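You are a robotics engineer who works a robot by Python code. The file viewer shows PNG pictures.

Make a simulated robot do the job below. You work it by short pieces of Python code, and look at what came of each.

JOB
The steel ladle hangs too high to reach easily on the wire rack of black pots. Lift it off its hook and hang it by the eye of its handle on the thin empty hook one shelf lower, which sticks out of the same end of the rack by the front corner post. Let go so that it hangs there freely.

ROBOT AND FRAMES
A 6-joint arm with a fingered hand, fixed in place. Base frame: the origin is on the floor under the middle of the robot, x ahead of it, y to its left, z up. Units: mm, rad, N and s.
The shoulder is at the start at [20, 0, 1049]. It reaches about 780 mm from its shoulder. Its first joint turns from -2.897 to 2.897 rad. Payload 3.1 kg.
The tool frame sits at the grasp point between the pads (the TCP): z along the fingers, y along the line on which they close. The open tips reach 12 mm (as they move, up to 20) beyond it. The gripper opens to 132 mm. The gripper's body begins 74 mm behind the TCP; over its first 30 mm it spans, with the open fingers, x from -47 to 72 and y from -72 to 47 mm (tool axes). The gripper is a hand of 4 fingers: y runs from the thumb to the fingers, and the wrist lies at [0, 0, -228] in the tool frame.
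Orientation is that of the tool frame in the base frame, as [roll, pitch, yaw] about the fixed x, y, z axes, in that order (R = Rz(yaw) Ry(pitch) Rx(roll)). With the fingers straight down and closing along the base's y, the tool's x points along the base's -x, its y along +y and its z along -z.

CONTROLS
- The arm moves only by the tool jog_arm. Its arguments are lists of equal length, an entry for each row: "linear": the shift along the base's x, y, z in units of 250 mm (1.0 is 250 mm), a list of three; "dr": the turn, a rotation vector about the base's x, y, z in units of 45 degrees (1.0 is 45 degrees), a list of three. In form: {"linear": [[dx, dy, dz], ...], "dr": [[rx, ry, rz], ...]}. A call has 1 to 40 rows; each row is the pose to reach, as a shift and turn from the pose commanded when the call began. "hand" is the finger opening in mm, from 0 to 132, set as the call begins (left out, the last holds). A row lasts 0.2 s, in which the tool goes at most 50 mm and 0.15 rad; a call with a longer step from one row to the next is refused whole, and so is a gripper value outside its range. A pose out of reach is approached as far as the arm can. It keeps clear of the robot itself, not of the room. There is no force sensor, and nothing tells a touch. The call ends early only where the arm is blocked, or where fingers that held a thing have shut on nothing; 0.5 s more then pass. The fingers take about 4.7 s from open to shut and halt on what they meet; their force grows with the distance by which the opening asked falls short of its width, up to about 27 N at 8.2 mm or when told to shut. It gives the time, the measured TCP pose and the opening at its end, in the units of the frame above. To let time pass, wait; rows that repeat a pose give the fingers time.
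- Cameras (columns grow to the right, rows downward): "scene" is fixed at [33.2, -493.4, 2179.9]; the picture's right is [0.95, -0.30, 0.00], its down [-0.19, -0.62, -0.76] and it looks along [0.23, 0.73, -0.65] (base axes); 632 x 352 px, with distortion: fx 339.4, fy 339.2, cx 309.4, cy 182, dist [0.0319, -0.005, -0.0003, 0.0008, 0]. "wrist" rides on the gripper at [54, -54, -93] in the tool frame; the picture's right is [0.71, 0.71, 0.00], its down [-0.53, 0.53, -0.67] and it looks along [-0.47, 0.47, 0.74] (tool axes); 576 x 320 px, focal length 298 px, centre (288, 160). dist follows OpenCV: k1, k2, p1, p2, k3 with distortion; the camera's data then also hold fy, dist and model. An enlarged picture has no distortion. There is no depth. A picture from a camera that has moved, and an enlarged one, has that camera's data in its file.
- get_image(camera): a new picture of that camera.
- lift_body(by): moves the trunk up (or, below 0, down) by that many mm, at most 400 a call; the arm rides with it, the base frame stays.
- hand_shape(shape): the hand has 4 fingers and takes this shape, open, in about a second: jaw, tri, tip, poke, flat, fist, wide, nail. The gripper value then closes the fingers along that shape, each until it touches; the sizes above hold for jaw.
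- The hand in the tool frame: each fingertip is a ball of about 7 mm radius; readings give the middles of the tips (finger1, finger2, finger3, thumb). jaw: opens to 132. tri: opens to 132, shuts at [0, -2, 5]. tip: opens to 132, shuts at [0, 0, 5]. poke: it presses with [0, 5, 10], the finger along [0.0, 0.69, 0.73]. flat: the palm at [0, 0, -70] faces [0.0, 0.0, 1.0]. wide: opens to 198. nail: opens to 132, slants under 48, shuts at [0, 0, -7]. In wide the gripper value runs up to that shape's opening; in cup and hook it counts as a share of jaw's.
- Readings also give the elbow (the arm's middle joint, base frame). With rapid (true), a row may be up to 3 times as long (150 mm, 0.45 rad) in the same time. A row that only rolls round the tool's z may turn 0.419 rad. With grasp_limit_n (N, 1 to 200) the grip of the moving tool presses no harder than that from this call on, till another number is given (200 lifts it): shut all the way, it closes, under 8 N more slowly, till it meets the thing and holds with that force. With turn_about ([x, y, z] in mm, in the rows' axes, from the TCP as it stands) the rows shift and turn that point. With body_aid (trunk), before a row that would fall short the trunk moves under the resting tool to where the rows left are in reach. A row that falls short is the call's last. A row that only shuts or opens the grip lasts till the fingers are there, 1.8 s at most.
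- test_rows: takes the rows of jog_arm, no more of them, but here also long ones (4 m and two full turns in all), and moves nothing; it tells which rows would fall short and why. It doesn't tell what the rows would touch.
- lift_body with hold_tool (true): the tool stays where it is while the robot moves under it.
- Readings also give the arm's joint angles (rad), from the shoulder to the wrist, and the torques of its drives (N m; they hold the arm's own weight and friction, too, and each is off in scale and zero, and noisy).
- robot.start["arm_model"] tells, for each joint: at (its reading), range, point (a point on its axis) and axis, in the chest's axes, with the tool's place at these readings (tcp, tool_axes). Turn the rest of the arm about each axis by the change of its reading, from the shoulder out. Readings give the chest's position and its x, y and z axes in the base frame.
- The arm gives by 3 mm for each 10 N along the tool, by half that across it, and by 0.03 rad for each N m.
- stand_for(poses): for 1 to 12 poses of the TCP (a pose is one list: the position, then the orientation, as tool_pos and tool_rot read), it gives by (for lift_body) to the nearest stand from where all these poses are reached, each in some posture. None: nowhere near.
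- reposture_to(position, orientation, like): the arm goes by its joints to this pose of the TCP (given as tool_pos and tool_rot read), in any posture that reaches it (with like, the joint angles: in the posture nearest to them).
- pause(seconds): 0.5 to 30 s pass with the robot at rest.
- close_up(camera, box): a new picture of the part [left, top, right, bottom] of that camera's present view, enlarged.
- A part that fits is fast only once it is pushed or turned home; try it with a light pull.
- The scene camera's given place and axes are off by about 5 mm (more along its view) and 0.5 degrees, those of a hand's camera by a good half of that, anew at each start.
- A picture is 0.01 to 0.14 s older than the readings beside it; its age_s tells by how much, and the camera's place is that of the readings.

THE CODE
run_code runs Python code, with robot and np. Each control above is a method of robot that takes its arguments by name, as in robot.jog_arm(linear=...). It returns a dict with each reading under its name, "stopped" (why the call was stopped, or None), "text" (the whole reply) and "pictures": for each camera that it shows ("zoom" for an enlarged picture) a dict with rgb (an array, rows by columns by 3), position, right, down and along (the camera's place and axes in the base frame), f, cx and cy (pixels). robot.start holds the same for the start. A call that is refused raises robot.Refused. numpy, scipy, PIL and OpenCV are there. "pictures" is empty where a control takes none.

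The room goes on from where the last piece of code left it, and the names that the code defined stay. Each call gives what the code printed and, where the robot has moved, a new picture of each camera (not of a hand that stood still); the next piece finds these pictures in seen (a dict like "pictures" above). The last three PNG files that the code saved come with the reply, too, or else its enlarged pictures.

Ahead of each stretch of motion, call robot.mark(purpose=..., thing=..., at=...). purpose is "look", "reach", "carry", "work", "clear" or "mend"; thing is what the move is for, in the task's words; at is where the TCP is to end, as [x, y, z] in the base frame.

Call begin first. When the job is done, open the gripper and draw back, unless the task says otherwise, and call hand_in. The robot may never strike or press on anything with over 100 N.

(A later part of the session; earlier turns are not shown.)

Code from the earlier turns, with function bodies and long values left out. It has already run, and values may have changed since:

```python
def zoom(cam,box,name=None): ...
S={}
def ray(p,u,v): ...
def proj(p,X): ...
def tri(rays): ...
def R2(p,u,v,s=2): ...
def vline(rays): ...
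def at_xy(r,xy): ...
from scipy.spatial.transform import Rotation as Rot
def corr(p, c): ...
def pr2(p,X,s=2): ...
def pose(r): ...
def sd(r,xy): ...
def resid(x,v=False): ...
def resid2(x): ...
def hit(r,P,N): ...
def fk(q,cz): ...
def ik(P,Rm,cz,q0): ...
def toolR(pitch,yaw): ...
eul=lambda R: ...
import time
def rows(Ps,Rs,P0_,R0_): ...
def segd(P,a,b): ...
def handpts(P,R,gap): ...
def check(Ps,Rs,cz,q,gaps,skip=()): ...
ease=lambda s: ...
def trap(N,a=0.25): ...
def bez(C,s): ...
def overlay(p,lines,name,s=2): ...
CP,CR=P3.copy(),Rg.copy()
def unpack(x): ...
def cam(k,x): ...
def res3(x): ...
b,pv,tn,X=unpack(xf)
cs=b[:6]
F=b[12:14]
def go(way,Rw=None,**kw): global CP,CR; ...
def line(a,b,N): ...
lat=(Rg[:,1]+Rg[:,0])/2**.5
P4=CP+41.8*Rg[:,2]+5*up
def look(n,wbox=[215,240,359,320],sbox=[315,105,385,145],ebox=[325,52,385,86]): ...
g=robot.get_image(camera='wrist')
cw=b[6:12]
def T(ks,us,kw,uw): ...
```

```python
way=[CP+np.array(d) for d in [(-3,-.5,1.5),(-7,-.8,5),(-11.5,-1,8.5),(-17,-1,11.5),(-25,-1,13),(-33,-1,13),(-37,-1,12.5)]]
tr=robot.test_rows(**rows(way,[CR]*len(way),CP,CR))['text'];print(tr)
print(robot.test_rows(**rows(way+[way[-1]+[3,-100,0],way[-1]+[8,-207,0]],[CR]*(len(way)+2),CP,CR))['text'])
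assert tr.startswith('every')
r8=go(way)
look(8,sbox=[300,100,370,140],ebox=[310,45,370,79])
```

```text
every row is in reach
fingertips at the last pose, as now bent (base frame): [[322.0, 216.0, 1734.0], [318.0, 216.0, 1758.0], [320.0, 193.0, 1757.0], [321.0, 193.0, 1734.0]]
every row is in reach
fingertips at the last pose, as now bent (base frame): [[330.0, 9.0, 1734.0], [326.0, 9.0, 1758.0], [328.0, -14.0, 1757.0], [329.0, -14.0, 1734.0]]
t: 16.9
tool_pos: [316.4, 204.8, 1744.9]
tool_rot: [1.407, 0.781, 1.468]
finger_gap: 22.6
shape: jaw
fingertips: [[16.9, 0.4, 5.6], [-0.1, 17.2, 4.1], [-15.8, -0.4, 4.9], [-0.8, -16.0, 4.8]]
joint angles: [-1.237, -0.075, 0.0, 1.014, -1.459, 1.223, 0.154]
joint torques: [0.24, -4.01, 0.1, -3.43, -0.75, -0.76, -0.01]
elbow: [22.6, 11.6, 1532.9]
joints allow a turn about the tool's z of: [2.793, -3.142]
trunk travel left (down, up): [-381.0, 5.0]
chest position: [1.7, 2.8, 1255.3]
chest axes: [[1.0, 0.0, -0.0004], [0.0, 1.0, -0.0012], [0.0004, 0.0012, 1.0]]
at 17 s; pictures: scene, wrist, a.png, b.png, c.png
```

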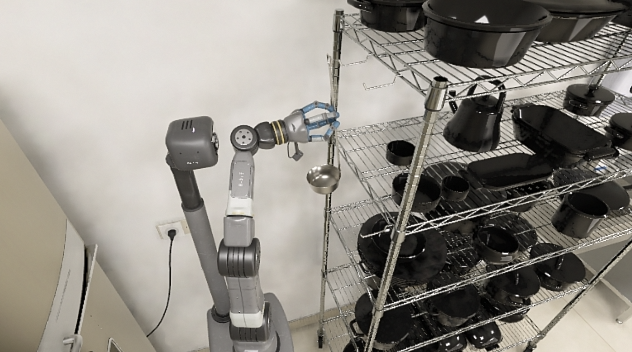

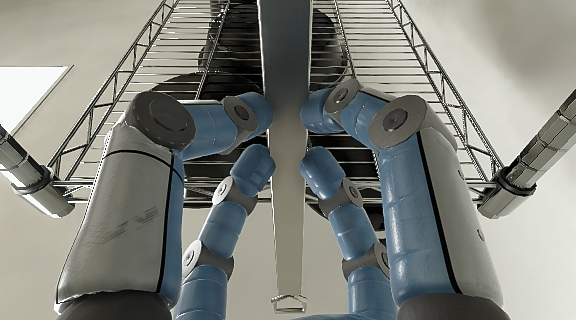

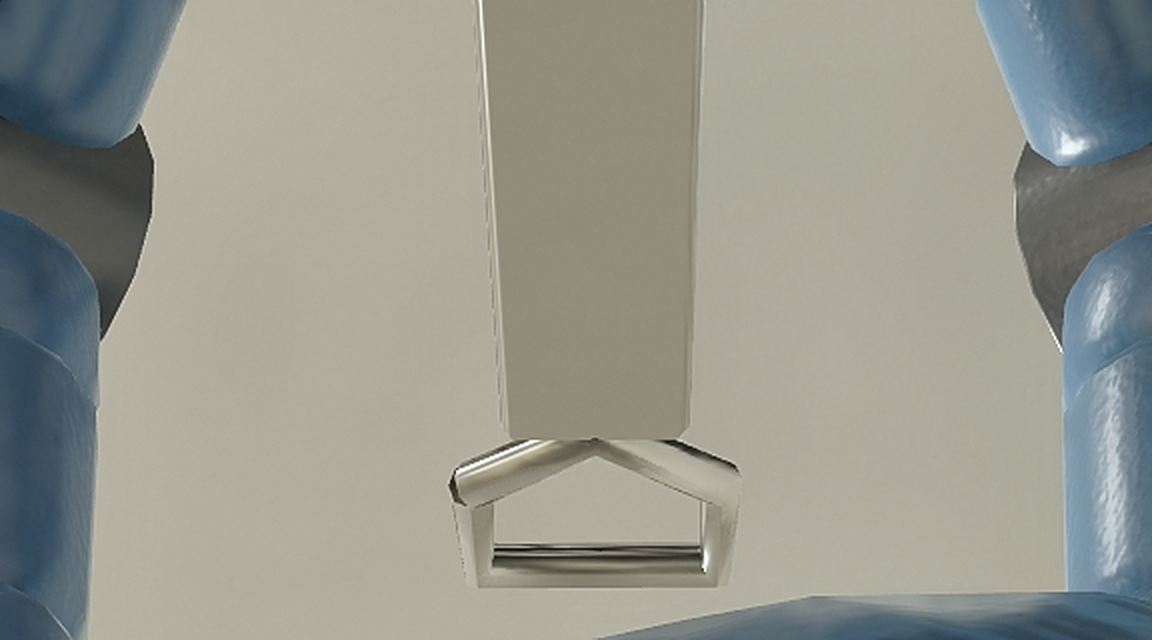

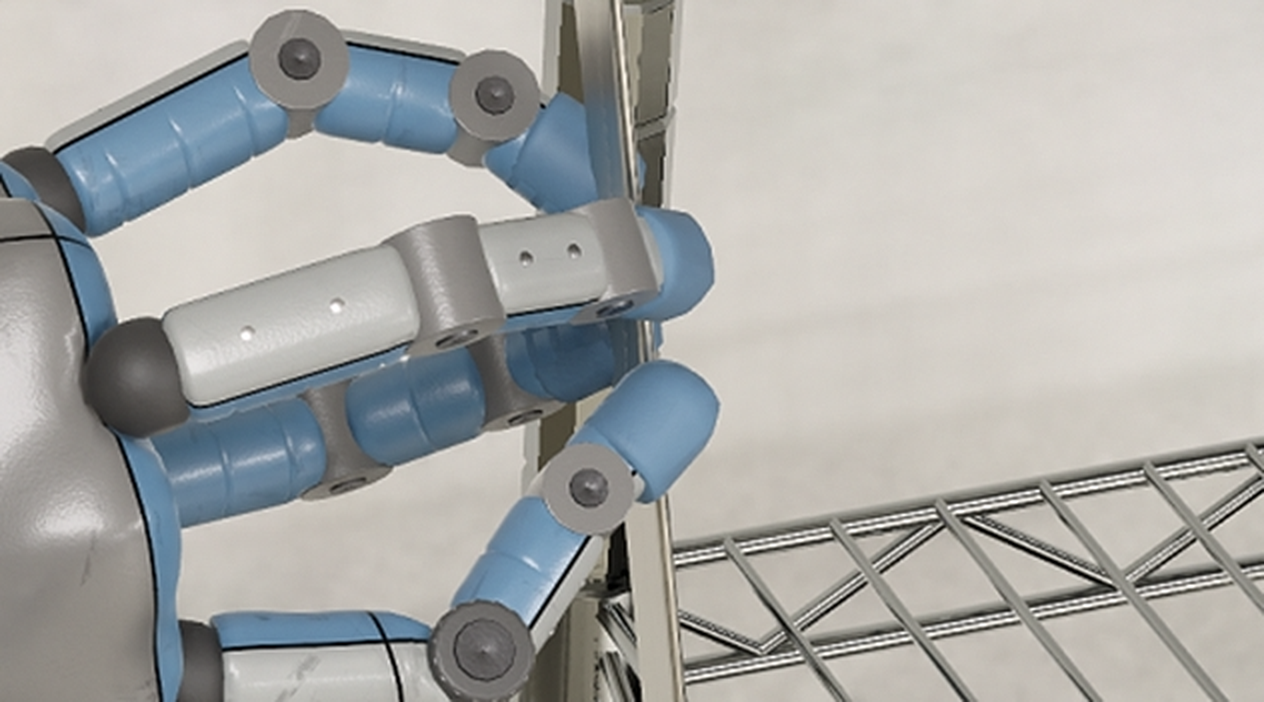

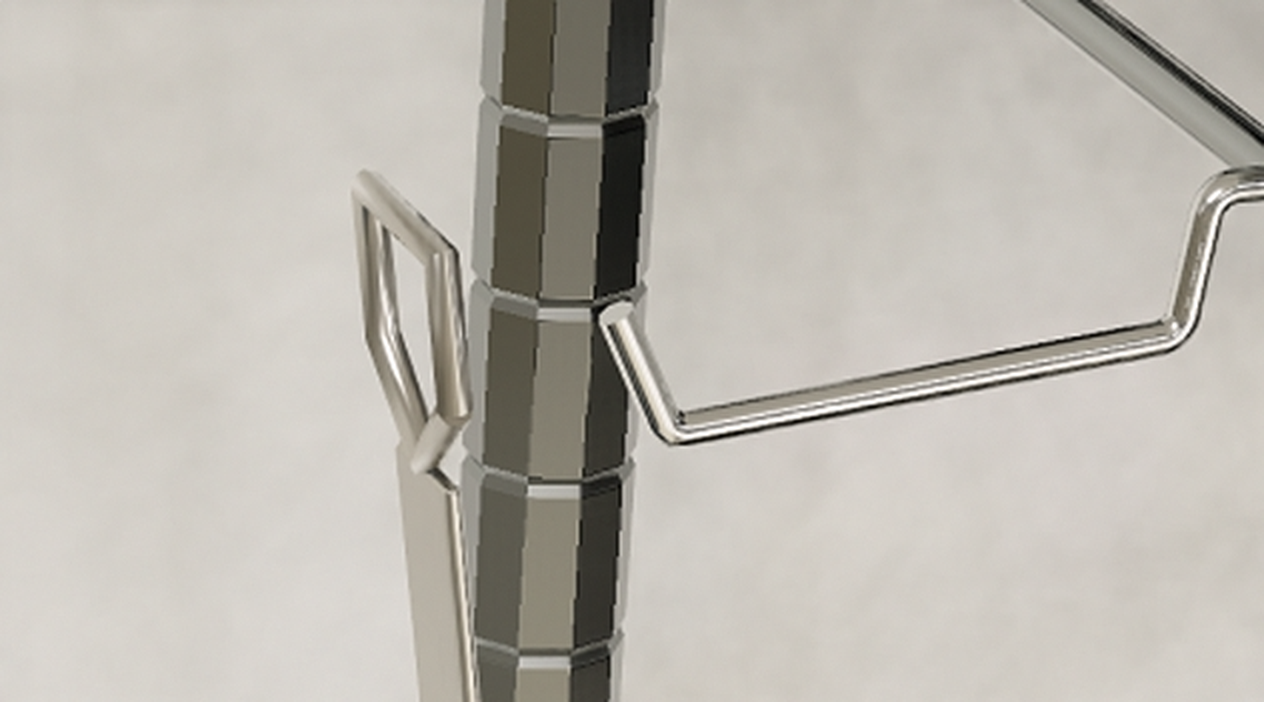

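```python
a,b_=T('eye8',(442,256),'w8',(481,570)),T('eye8',(366,187),'w8',(716,571));print(a,b_)
t8,R8=pose(r8);Et=R8.T@((a[0]+b_[0])/2-t8);print(Et,(a[0]+b_[0])/2-CP)
r9=robot.lift_body(by=-363);print(r9['text']);CP=CP+[0,0,-363]
TH=np.array([[410,0.6,1528.5],[395.5,0.3,1529.9],[392.7,.3,1513.2],[332.9,-.75,1510.4],[324.85,-.9,1525]])
W9=robot.get_image(camera='wrist')['pictures']['wrist']
overlay(corr(W9,cw),[TH],'a.png')
S['w9']=zoom('wrist',[215,240,359,320],'b.png')
```

```text
(array([ 297.506,  195.824, 1900.443]), [np.float64(0.9122842461094228), np.float64(0.9122842461094021)]) (array([ 296.928,  217.606, 1899.981]), [np.float64(0.8115404244558152), np.float64(0.8115404244557723)])
[-109.383  111.927   -1.041] [-19.675   2.144 155.226]
t: 22.1
tool_pos: [315.5, 203.3, 1383.6]
tool_rot: [1.405, 0.781, 1.466]
finger_gap: 22.9
shape: jaw
fingertips: [[16.9, 0.4, 5.6], [-0.1, 17.2, 4.1], [-15.8, -0.4, 4.9], [-0.8, -16.0, 4.8]]
joint angles: [-1.239, -0.073, 0.0, 1.009, -1.459, 1.223, 0.15]
joint torques: [-0.21, -4.97, 0.13, -3.03, -0.84, -0.74, 0.06]
elbow: [26.9, 13.2, 1171.2]
trunk travel left (down, up): [-18.0, 368.0]
chest position: [-0.3, 1.0, 892.8]
chest axes: [[1.0, 0.0, -0.0004], [0.0, 1.0, -0.0012], [0.0004, 0.0012, 1.0]]
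at 22 s; pictures: scene, wrist, a.png, b.png
```

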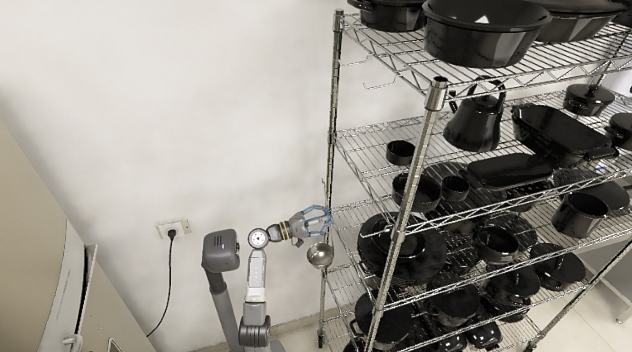

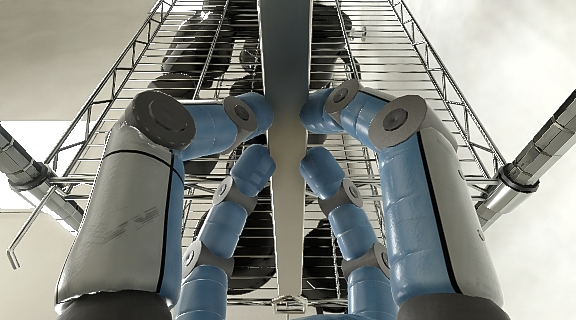

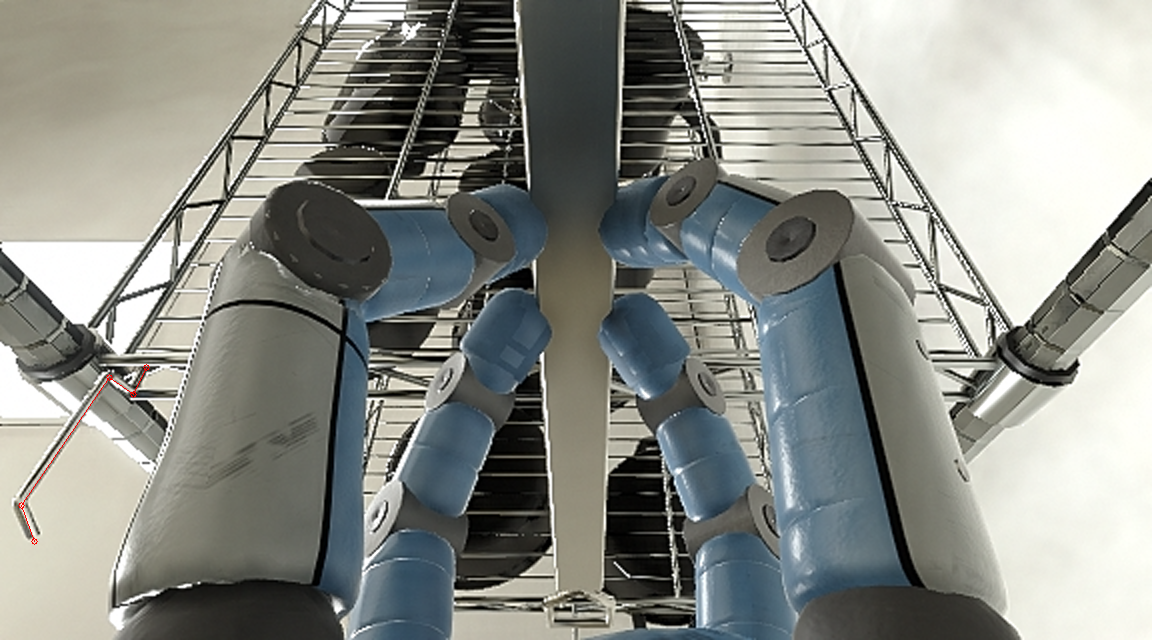

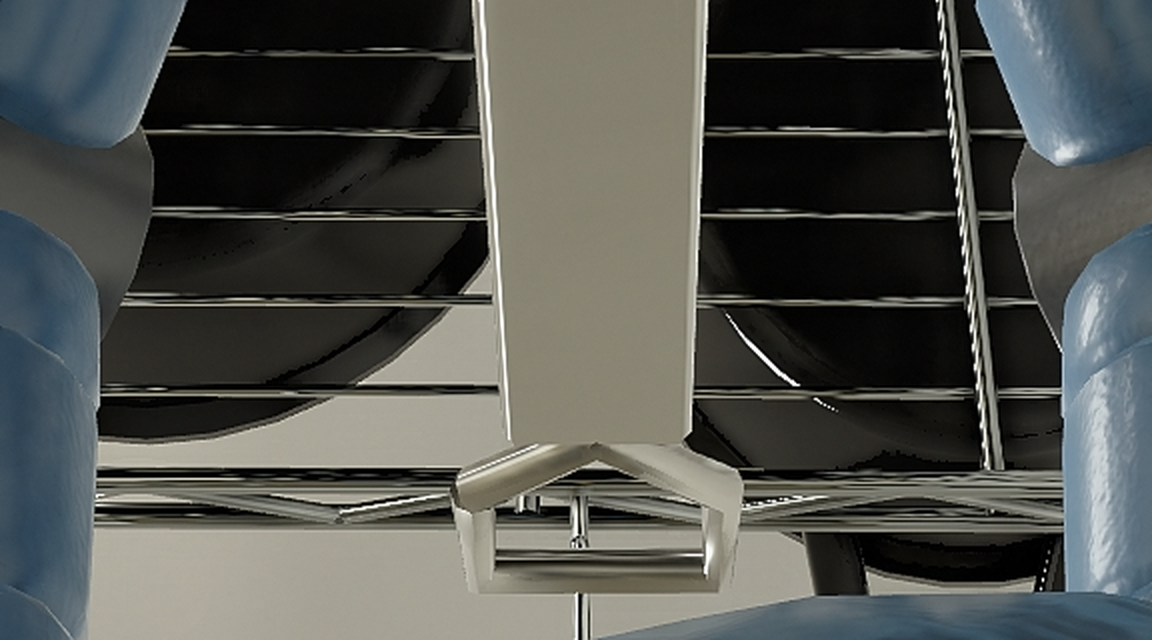

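```python
S['w9h']=zoom('wrist',[0,175,180,275],'a.png')
S['eye9']=zoom('scene',[297,168,357,202],'b.png')
print([pr2(corr(S['w9h'],cw),X) for X in TH])
```

```text
[array([467.778,  52.078]), array([424.877, 138.24 ]), array([348.006,  86.214]), array([ 65.477, 493.554]), array([109.062, 611.101])]
at 22 s; pictures: a.png, b.png
```

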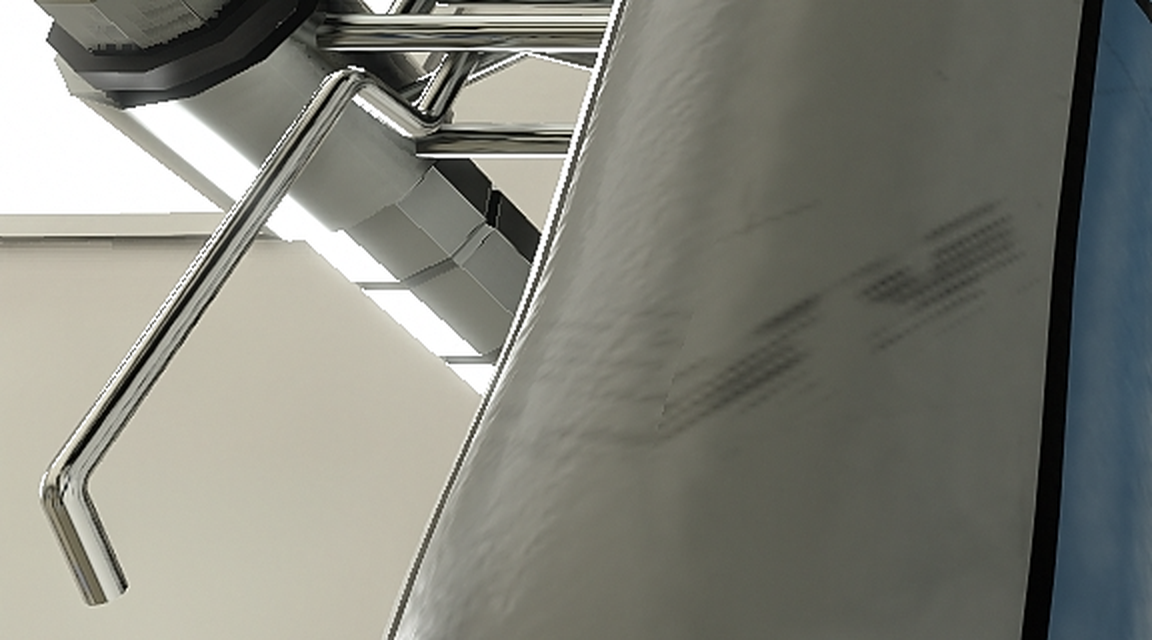

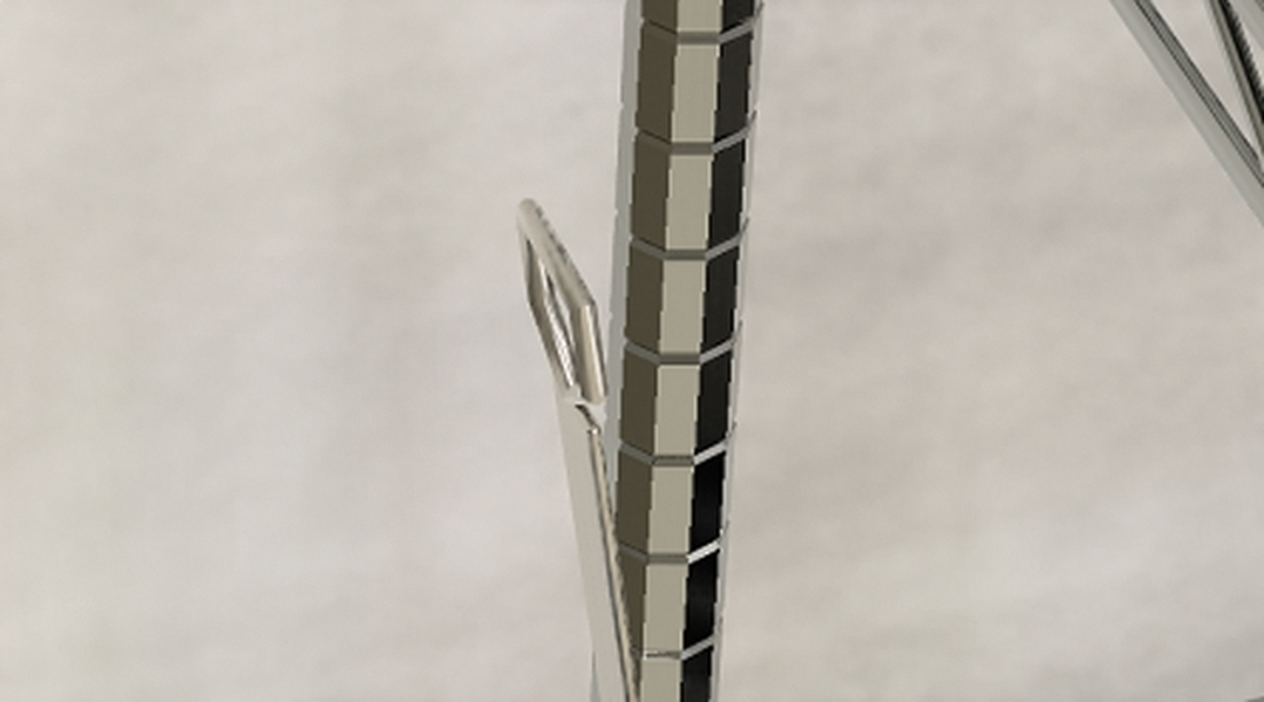

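```python
tip=T('hook',(133,393),'w9h',(106,596));bend=T('hook',(180,455),'w9h',(62,486));root=T('hook',(618,325),'w9h',(349,82));print(tip,bend,root)
a,b_=T('eye9',(584,306),'w9',(483,576)),T('eye9',(529,213),'w9',(718,577));print(a,b_)
E9=(a[0]+b_[0])/2;print(E9,E9-CP)
tip,bend,root=tip[0],bend[0],root[0]
P10=CP+(tip+[-19,-0.3,11.5]-E9);print(P10)
N=18;Ps=bez([CP,CP+[0,-70,0],P10+[-9,60,0],P10],trap(N,.4))
check(Ps,[CR]*N,892.8,np.array(r9['joint angles']),[23]*N,skip=('bowl','handle'))
print(robot.test_rows(**rows(Ps,[CR]*N,CP,CR))['text'])
```

```text
(array([ 325.7  ,    0.311, 1522.709]), [np.float64(0.41723168408923034), np.float64(0.4172316840891505)]) (array([ 333.266,   -0.216, 1509.258]), [np.float64(0.2804597278871527), np.float64(0.28045972788707846)]) (array([ 392.96 ,    0.698, 1512.602]), [np.float64(0.03963856901493945), np.float64(0.039638569014959366)])
(array([ 297.17 ,  194.718, 1539.907]), [np.float64(0.3812839717250728), np.float64(0.3812839717252314)]) (array([ 296.623,  216.573, 1539.328]), [np.float64(0.37310539872138765), np.float64(0.3731053987213274)])
[ 296.896  205.646 1539.617] [-19.996   1.075 157.632]
[ 326.696   -1.064 1376.577]
[ 317.  203. 1382.] [-1.23 -0.08  1.03 -1.46  1.21  0.17] dq 0.02 e 0.0 rail1 140 W [  91.  200. 1355.]
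[ 317.  199. 1382.] [-1.22 -0.09  1.04 -1.45  1.2   0.17] dq 0.02 e 0.0 rail1 140 W [  91.  196. 1355.]
[ 317.  192. 1382.] [-1.21 -0.12  1.07 -1.45  1.19  0.17] dq 0.02 e 0.0 rail1 140 W [  91.  189. 1355.]
[ 317.  183. 1382.] [-1.19 -0.15  1.1  -1.44  1.18  0.16] dq 0.03 e 0.0 rail1 140 W [  91.  180. 1354.]
[ 317.  170. 1382.] [-1.16 -0.19  1.14 -1.42  1.16  0.16] dq 0.04 e 0.0 rail1 140 W [  91.  167. 1354.]
[ 317.  155. 1381.] [-1.13 -0.23  1.18 -1.39  1.13  0.15] dq 0.05 e 0.0 rail1 141 W [  91.  152. 1354.]
[ 317.  137. 1381.] [-1.08 -0.29  1.23 -1.36  1.09  0.13] dq 0.05 e 0.0 thook 131 W [  91.  134. 1353.]
[ 318.  118. 1380.] [-1.   -0.34  1.27 -1.3   1.04  0.1 ] dq 0.07 e 0.0 thook 118 W [  92.  114. 1353.]
[ 318.   98. 1379.] [-0.91 -0.39  1.31 -1.22  0.97  0.06] dq 0.09 e 0.0 thook 108 W [  92.   95. 1352.]
[ 319.   79. 1379.] [-0.79 -0.43  1.33 -1.11  0.89 -0.  ] dq 0.12 e 0.0 thook 100 W [  93.   75. 1351.]
[ 320.   60. 1378.] [-0.64 -0.47  1.36 -0.95  0.8  -0.1 ] dq 0.16 e 0.0 fpost 92 W [  94.   56. 1350.]
[ 322.   43. 1377.] [-0.48 -0.49  1.37 -0.75  0.71 -0.23] dq 0.20 e 0.0 fpost 80 W [  95.   40. 1350.]
[ 323.   29. 1377.] [-0.32 -0.5   1.38 -0.53  0.64 -0.39] dq 0.23 e 0.0 fpost 71 W [  97.   26. 1350.]
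[ 324.   18. 1377.] [-0.19 -0.51  1.38 -0.3   0.6  -0.55] dq 0.22 e 0.0 fpost 65 W [  98.   15. 1349.]
[ 325.    9. 1377.] [-0.08 -0.51  1.38 -0.12  0.58 -0.69] dq 0.18 e 0.0 fpost 60 W [  99.    6. 1349.]
[ 326.    4. 1377.] [-0.01 -0.51  1.38  0.01  0.58 -0.8 ] dq 0.13 e 0.0 fpost 57 W [ 100.    0. 1349.]
[ 327.    0. 1377.] [ 0.04 -0.51  1.38  0.09  0.58 -0.86] dq 0.08 e 0.0 fpost 56 W [ 100.   -3. 1349.]
[ 327.   -1. 1377.] [ 0.05 -0.51  1.38  0.12  0.58 -0.87] dq 0.03 e 0.0 fpost 55 W [ 100.   -4. 1349.]
every row is in reach
fingertips at the last pose, as now bent (base frame): [[332.0, 11.0, 1365.0], [328.0, 11.0, 1389.0], [329.0, -13.0, 1388.0], [331.0, -13.0, 1366.0]]
at 22 s; pictures: scene, wrist
```

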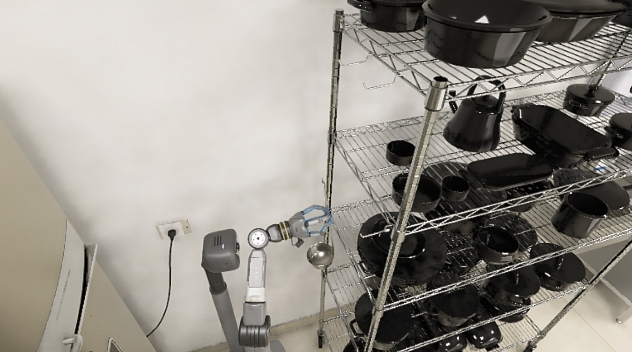

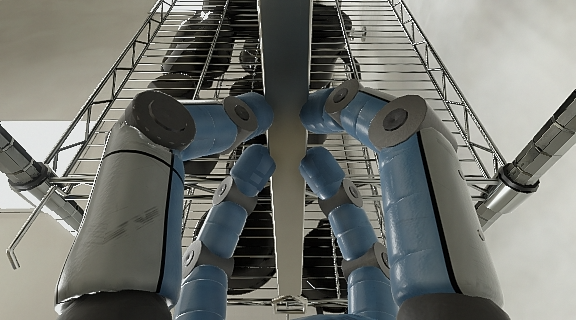

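```python
P10=P10+[-3,0,0]
N=20;Ps=bez([CP,CP+[0,-80,0],P10+[-6,50,0],P10],trap(N,.4))
r10=go(Ps)
look(10,wbox=[180,200,396,320],sbox=[310,220,430,352],ebox=[345,214,405,248])
```

```text
t: 27.4
tool_pos: [322.0, -1.4, 1377.6]
tool_rot: [1.405, 0.781, 1.466]
finger_gap: 22.6
shape: jaw
fingertips: [[16.9, 0.4, 5.6], [-0.1, 17.2, 4.1], [-15.8, -0.4, 4.9], [-0.8, -16.0, 4.8]]
joint angles: [0.07, -0.518, 0.0, 1.379, 0.145, 0.597, -0.897]
joint torques: [-0.16, -0.29, 0.06, -3.76, 0.1, -1.12, -0.02]
elbow: [-87.1, 5.9, 1149.6]
joints allow a turn about the tool's z of: [3.84, -2.094]
trunk travel left (down, up): [-18.0, 368.0]
chest position: [-0.6, 0.7, 892.8]
chest axes: [[1.0, 0.0, -0.0002], [0.0, 1.0, -0.0007], [0.0002, 0.0007, 1.0]]
at 27 s; pictures: scene, wrist, a.png, b.png, c.png
```

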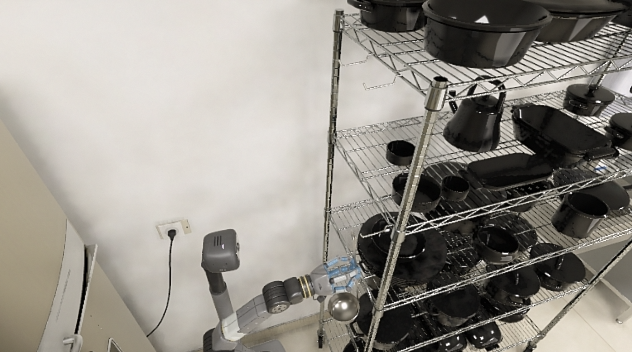

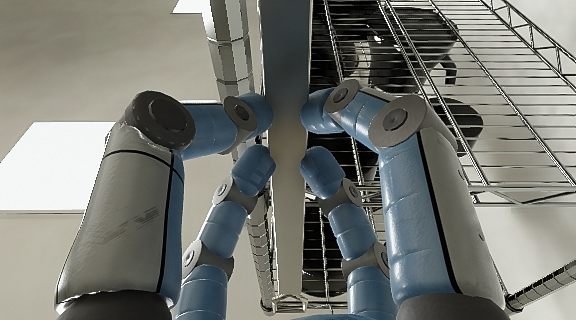

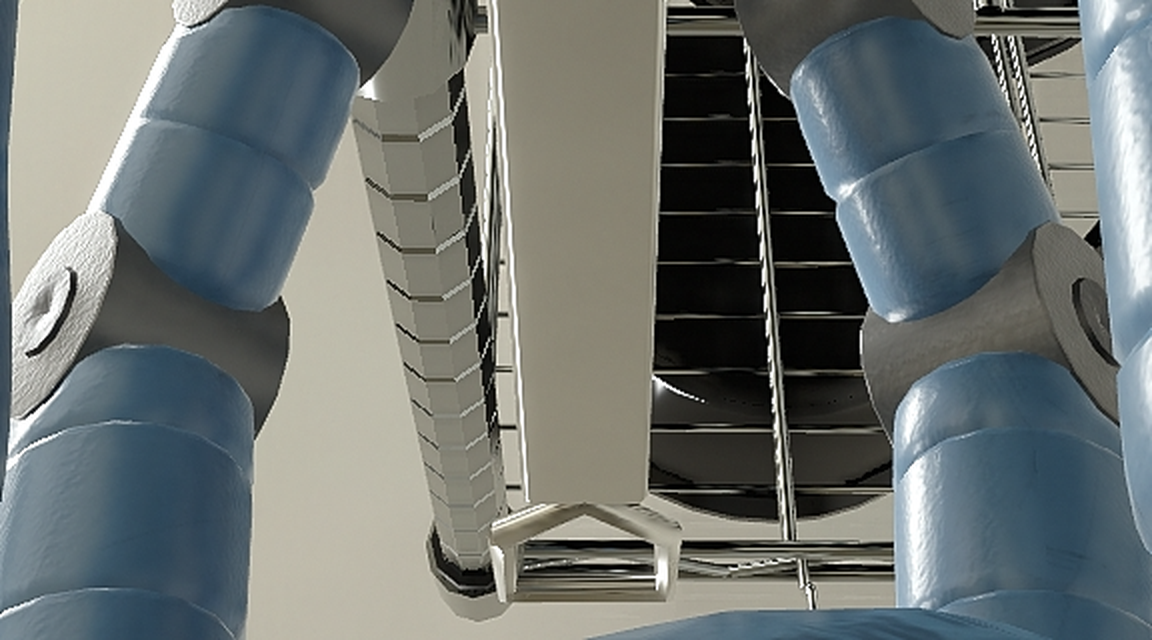

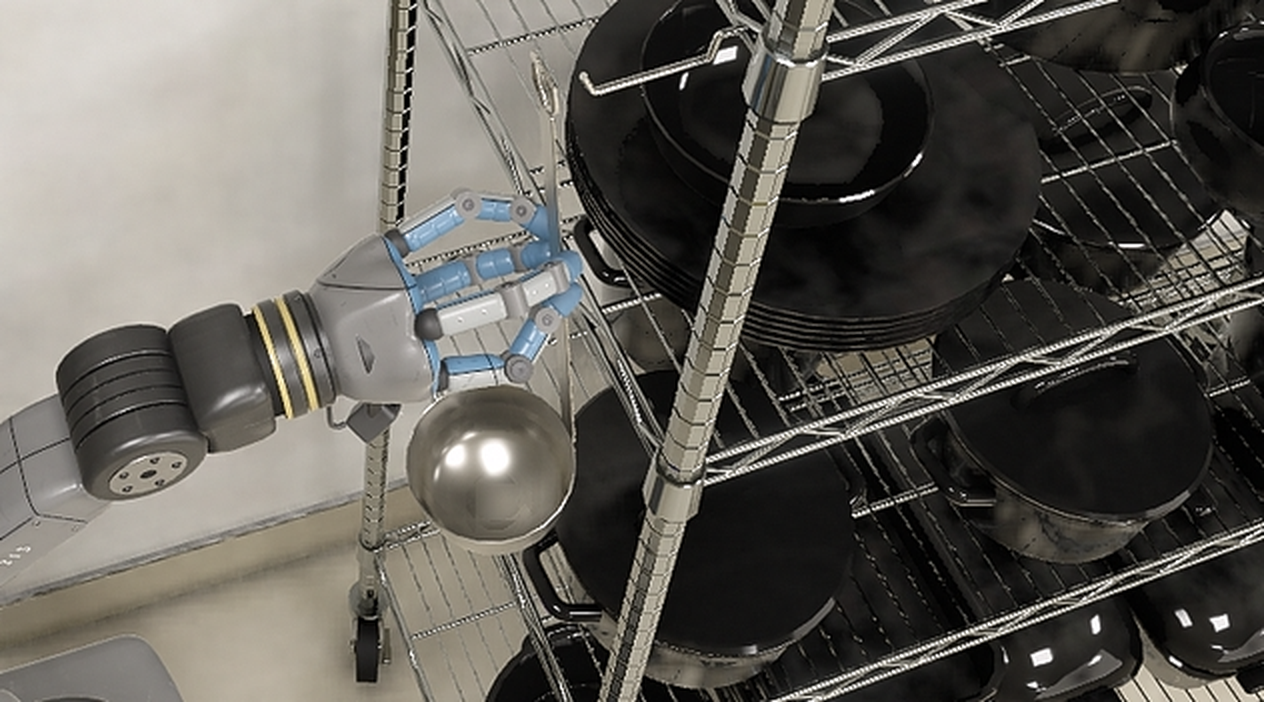

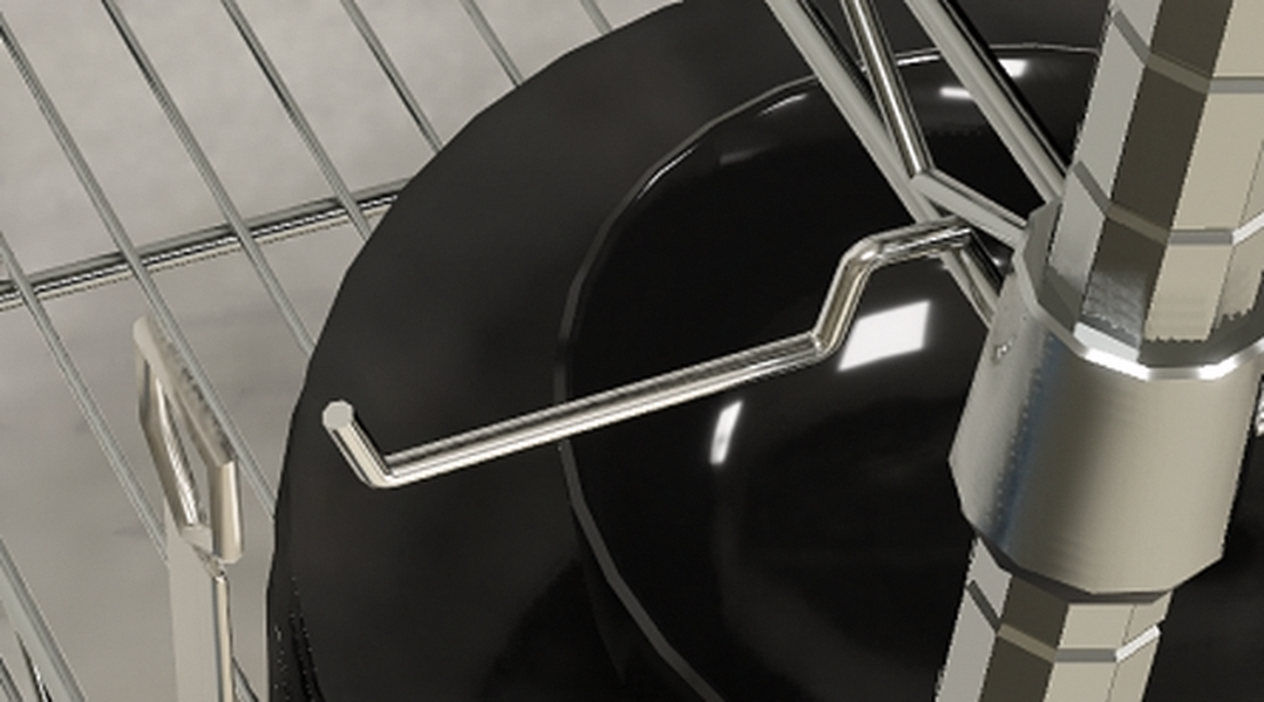

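```python
a,b_=T('eye10',(222,463),'w10',(511,589)),T('eye10',(147,330),'w10',(664,589));print(a,b_)
E10=(a[0]+b_[0])/2;print(E10,E10-CP,E10-tip)
c=corr(S['w10'],cw);print([pr2(c,X) for X in (tip,bend,root)],pr2(c,[*F,1875]),pr2(c,[*F,1650]))
print(pr2(corr(S['eye10'],cs),tip))
```

```text
(array([ 304.148,  -10.088, 1533.853]), [np.float64(0.5976675459506678), np.float64(0.5976675459506697)]) (array([ 303.757,   11.568, 1533.953]), [np.float64(0.4020874313227699), np.float64(0.4020874313229201)])
[ 303.953    0.74  1533.903] [-19.744   1.804 157.326] [-21.748   0.429  11.194]
[array([580.169, 401.052]), array([576.234, 311.925]), array([576.395, -25.18 ])] [469.956 531.536] [427.645 241.964]
[338.428 416.845]
at 27 s; pictures: none, as the robot has not moved
```

```python
off=CR.T@(E10-CP)
rel=[(-19,11.5),(-14,11.7),(-8,11.5),(-2,9),(3,5.4),(7.5,2),(12,0),(16,-.6),(19,-1.2),(20,-2)]
Rw=[Rot.from_rotvec(lat*np.radians(1.5)*(i+1)/len(rel)).as_matrix()@CR for i in range(len(rel))]
way=[tip+[dx,0.1+0.015*max(dx,0),dz]-R@off for (dx,dz),R in zip(rel,Rw)]
print(np.array(way),Rw[-1]@off)
tr=robot.test_rows(**rows(way,Rw,CP,CR))['text'];assert tr.startswith('every')
r11=go(way,Rw)
look(11,sbox=[310,220,430,352],ebox=[345,214,405,248])
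```

```text
[[ 326.032   -1.399 1376.832]
 [ 330.62    -1.404 1376.982]
 [ 336.208   -1.41  1376.733]
 [ 341.796   -1.416 1374.185]
 [ 346.383   -1.377 1370.538]
 [ 350.471   -1.315 1367.093]
 [ 354.558   -1.253 1365.048]
 [ 358.146   -1.199 1364.405]
 [ 360.733   -1.16  1363.762]
 [ 361.32    -1.15  1362.921]] [-15.619   1.861 157.788]
t: 29.9
tool_pos: [360.8, -1.5, 1362.7]
tool_rot: [1.43, 0.777, 1.482]
finger_gap: 22.6
shape: jaw
fingertips: [[16.9, 0.4, 5.6], [-0.1, 17.2, 4.1], [-15.8, -0.4, 4.9], [-0.8, -16.0, 4.8]]
joint angles: [0.051, -0.44, 0.0, 1.389, 0.124, 0.524, -0.885]
joint torques: [-0.22, -1.82, 0.08, -3.97, 0.07, -1.18, 0.03]
elbow: [-67.3, 3.3, 1154.7]
joints allow a turn about the tool's z of: [3.84, -2.094]
trunk travel left (down, up): [-18.0, 368.0]
chest position: [-0.5, 0.7, 892.8]
chest axes: [[1.0, 0.0, -0.0003], [0.0, 1.0, -0.0007], [0.0003, 0.0007, 1.0]]
at 30 s; pictures: scene, wrist, a.png, b.png, c.png
```

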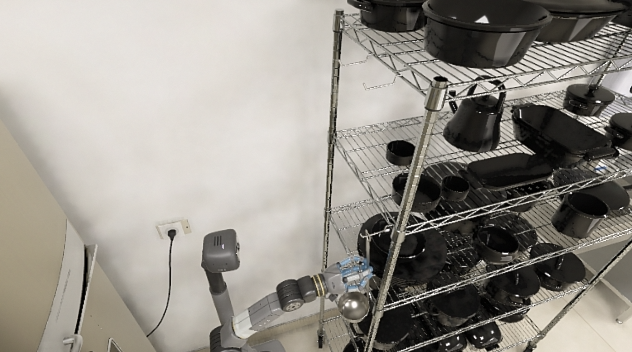

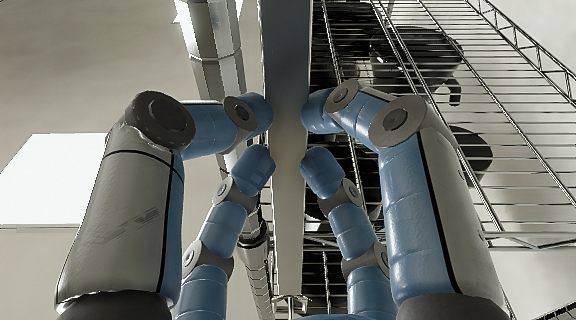

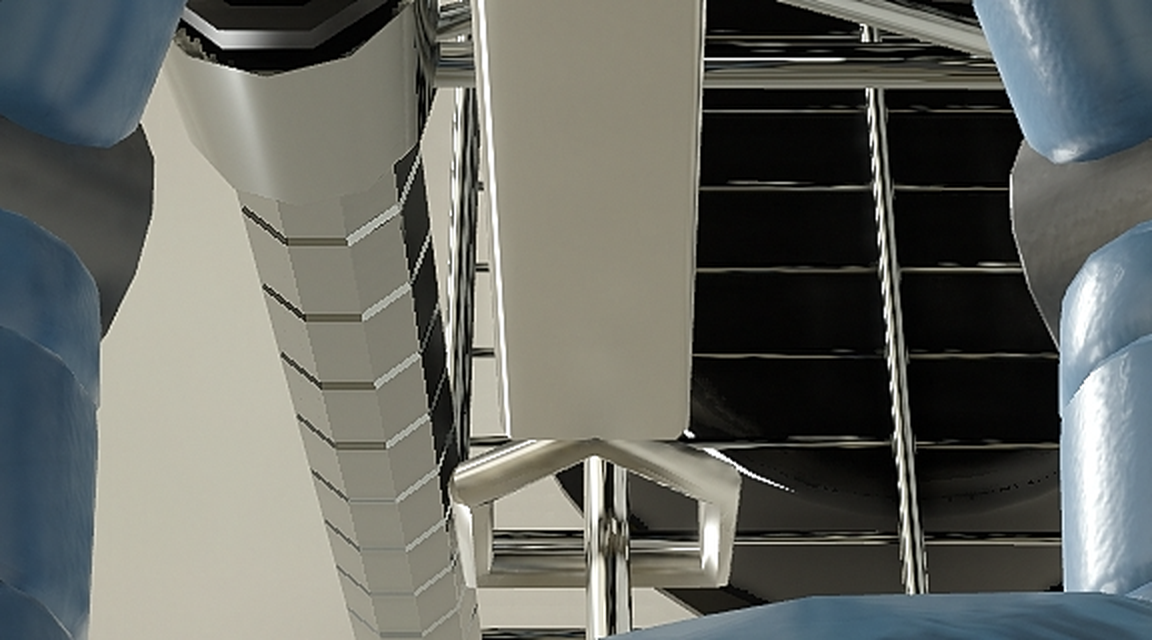

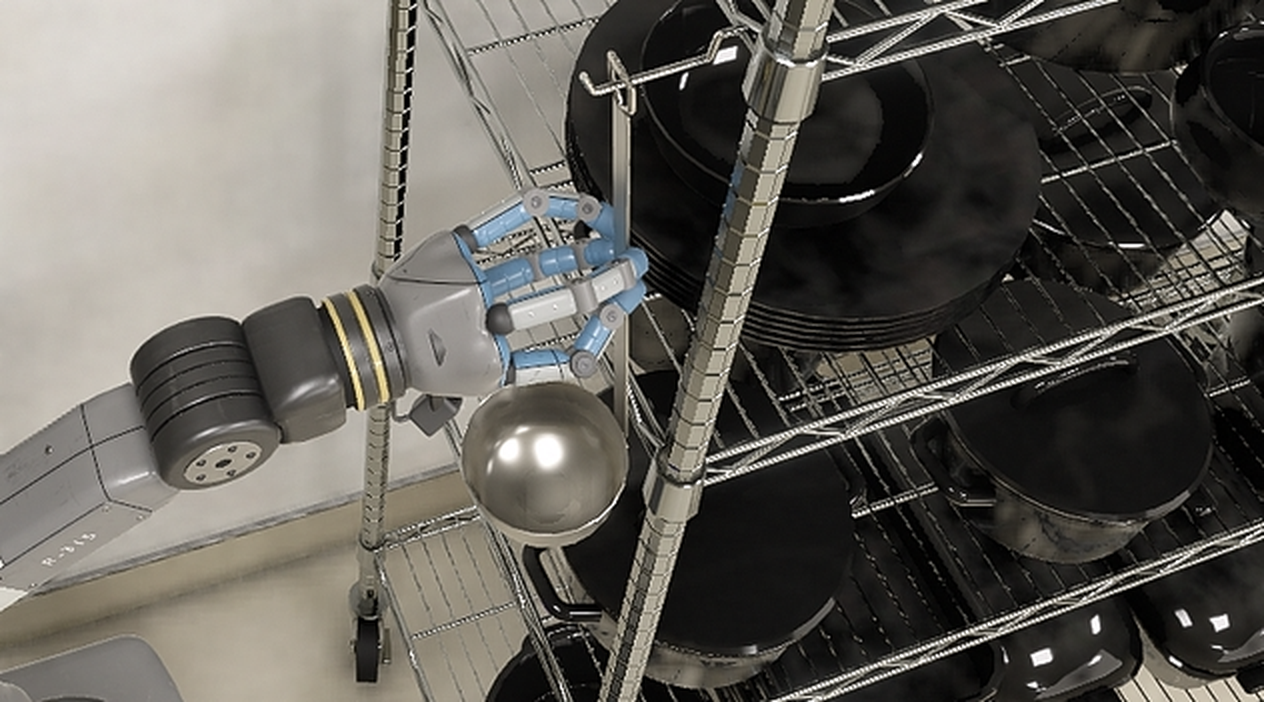

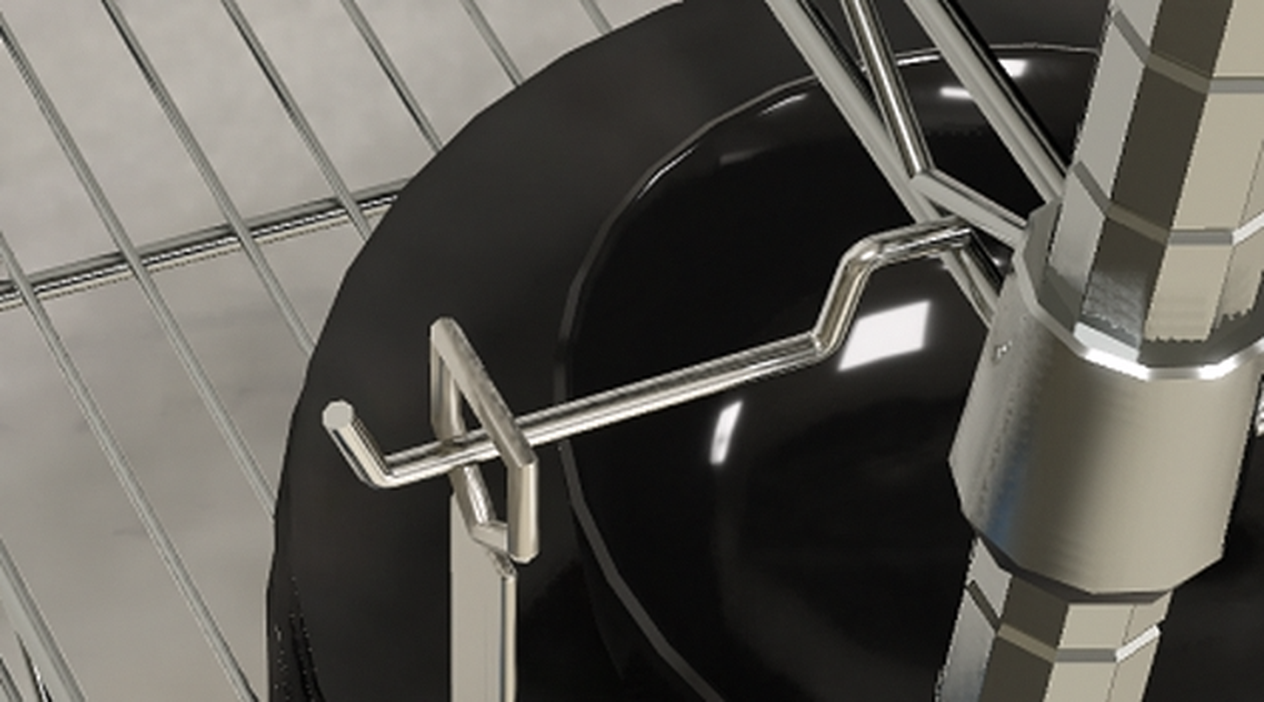

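```python
a,b_=T('eye11',(522,463),'w11',(481,568)),T('eye11',(444,332),'w11',(715,568));E11=(a[0]+b_[0])/2
hz=bend+(root-bend)*(E11[0]-bend[0])/(root[0]-bend[0]);print(a,b_,E11,hz)
dz=float(np.clip(E11[2]-hz[2]-4.8,4,6.5));print(dz)
r12=go([CP+[0,.5,-dz*.55],CP+[0,.9,-dz*.9],CP+[0,1,-dz]])
look(12,sbox=[310,220,430,352],ebox=[345,214,405,248])
```

```text
(array([ 344.673,  -11.263, 1520.87 ]), [np.float64(0.3697169284875543), np.float64(0.36971692848770715)]) (array([ 344.356,   10.554, 1520.974]), [np.float64(0.2956911775613276), np.float64(0.29569117756139807)]) [ 344.515   -0.354 1520.922] [ 344.515   -0.044 1509.888]
6.233999118002385
t: 31.0
tool_pos: [359.5, -0.2, 1356.6]
tool_rot: [1.425, 0.778, 1.48]
finger_gap: 22.6
shape: jaw
fingertips: [[16.9, 0.4, 5.6], [-0.1, 17.2, 4.1], [-15.8, -0.4, 4.9], [-0.8, -16.0, 4.8]]
joint angles: [0.04, -0.459, 0.0, 1.433, 0.108, 0.497, -0.873]
joint torques: [-0.27, -0.01, 0.17, -3.28, 0.01, -0.48, 0.02]
elbow: [-71.6, 4.7, 1152.6]
joints allow a turn about the tool's z of: [3.84, -2.094]
trunk travel left (down, up): [-18.0, 368.0]
chest position: [-0.7, 0.7, 892.8]
chest axes: [[1.0, 0.0, 0.0], [0.0, 1.0, -0.0007], [0.0, 0.0007, 1.0]]
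at 31 s; pictures: scene, wrist, a.png, b.png, c.png
```

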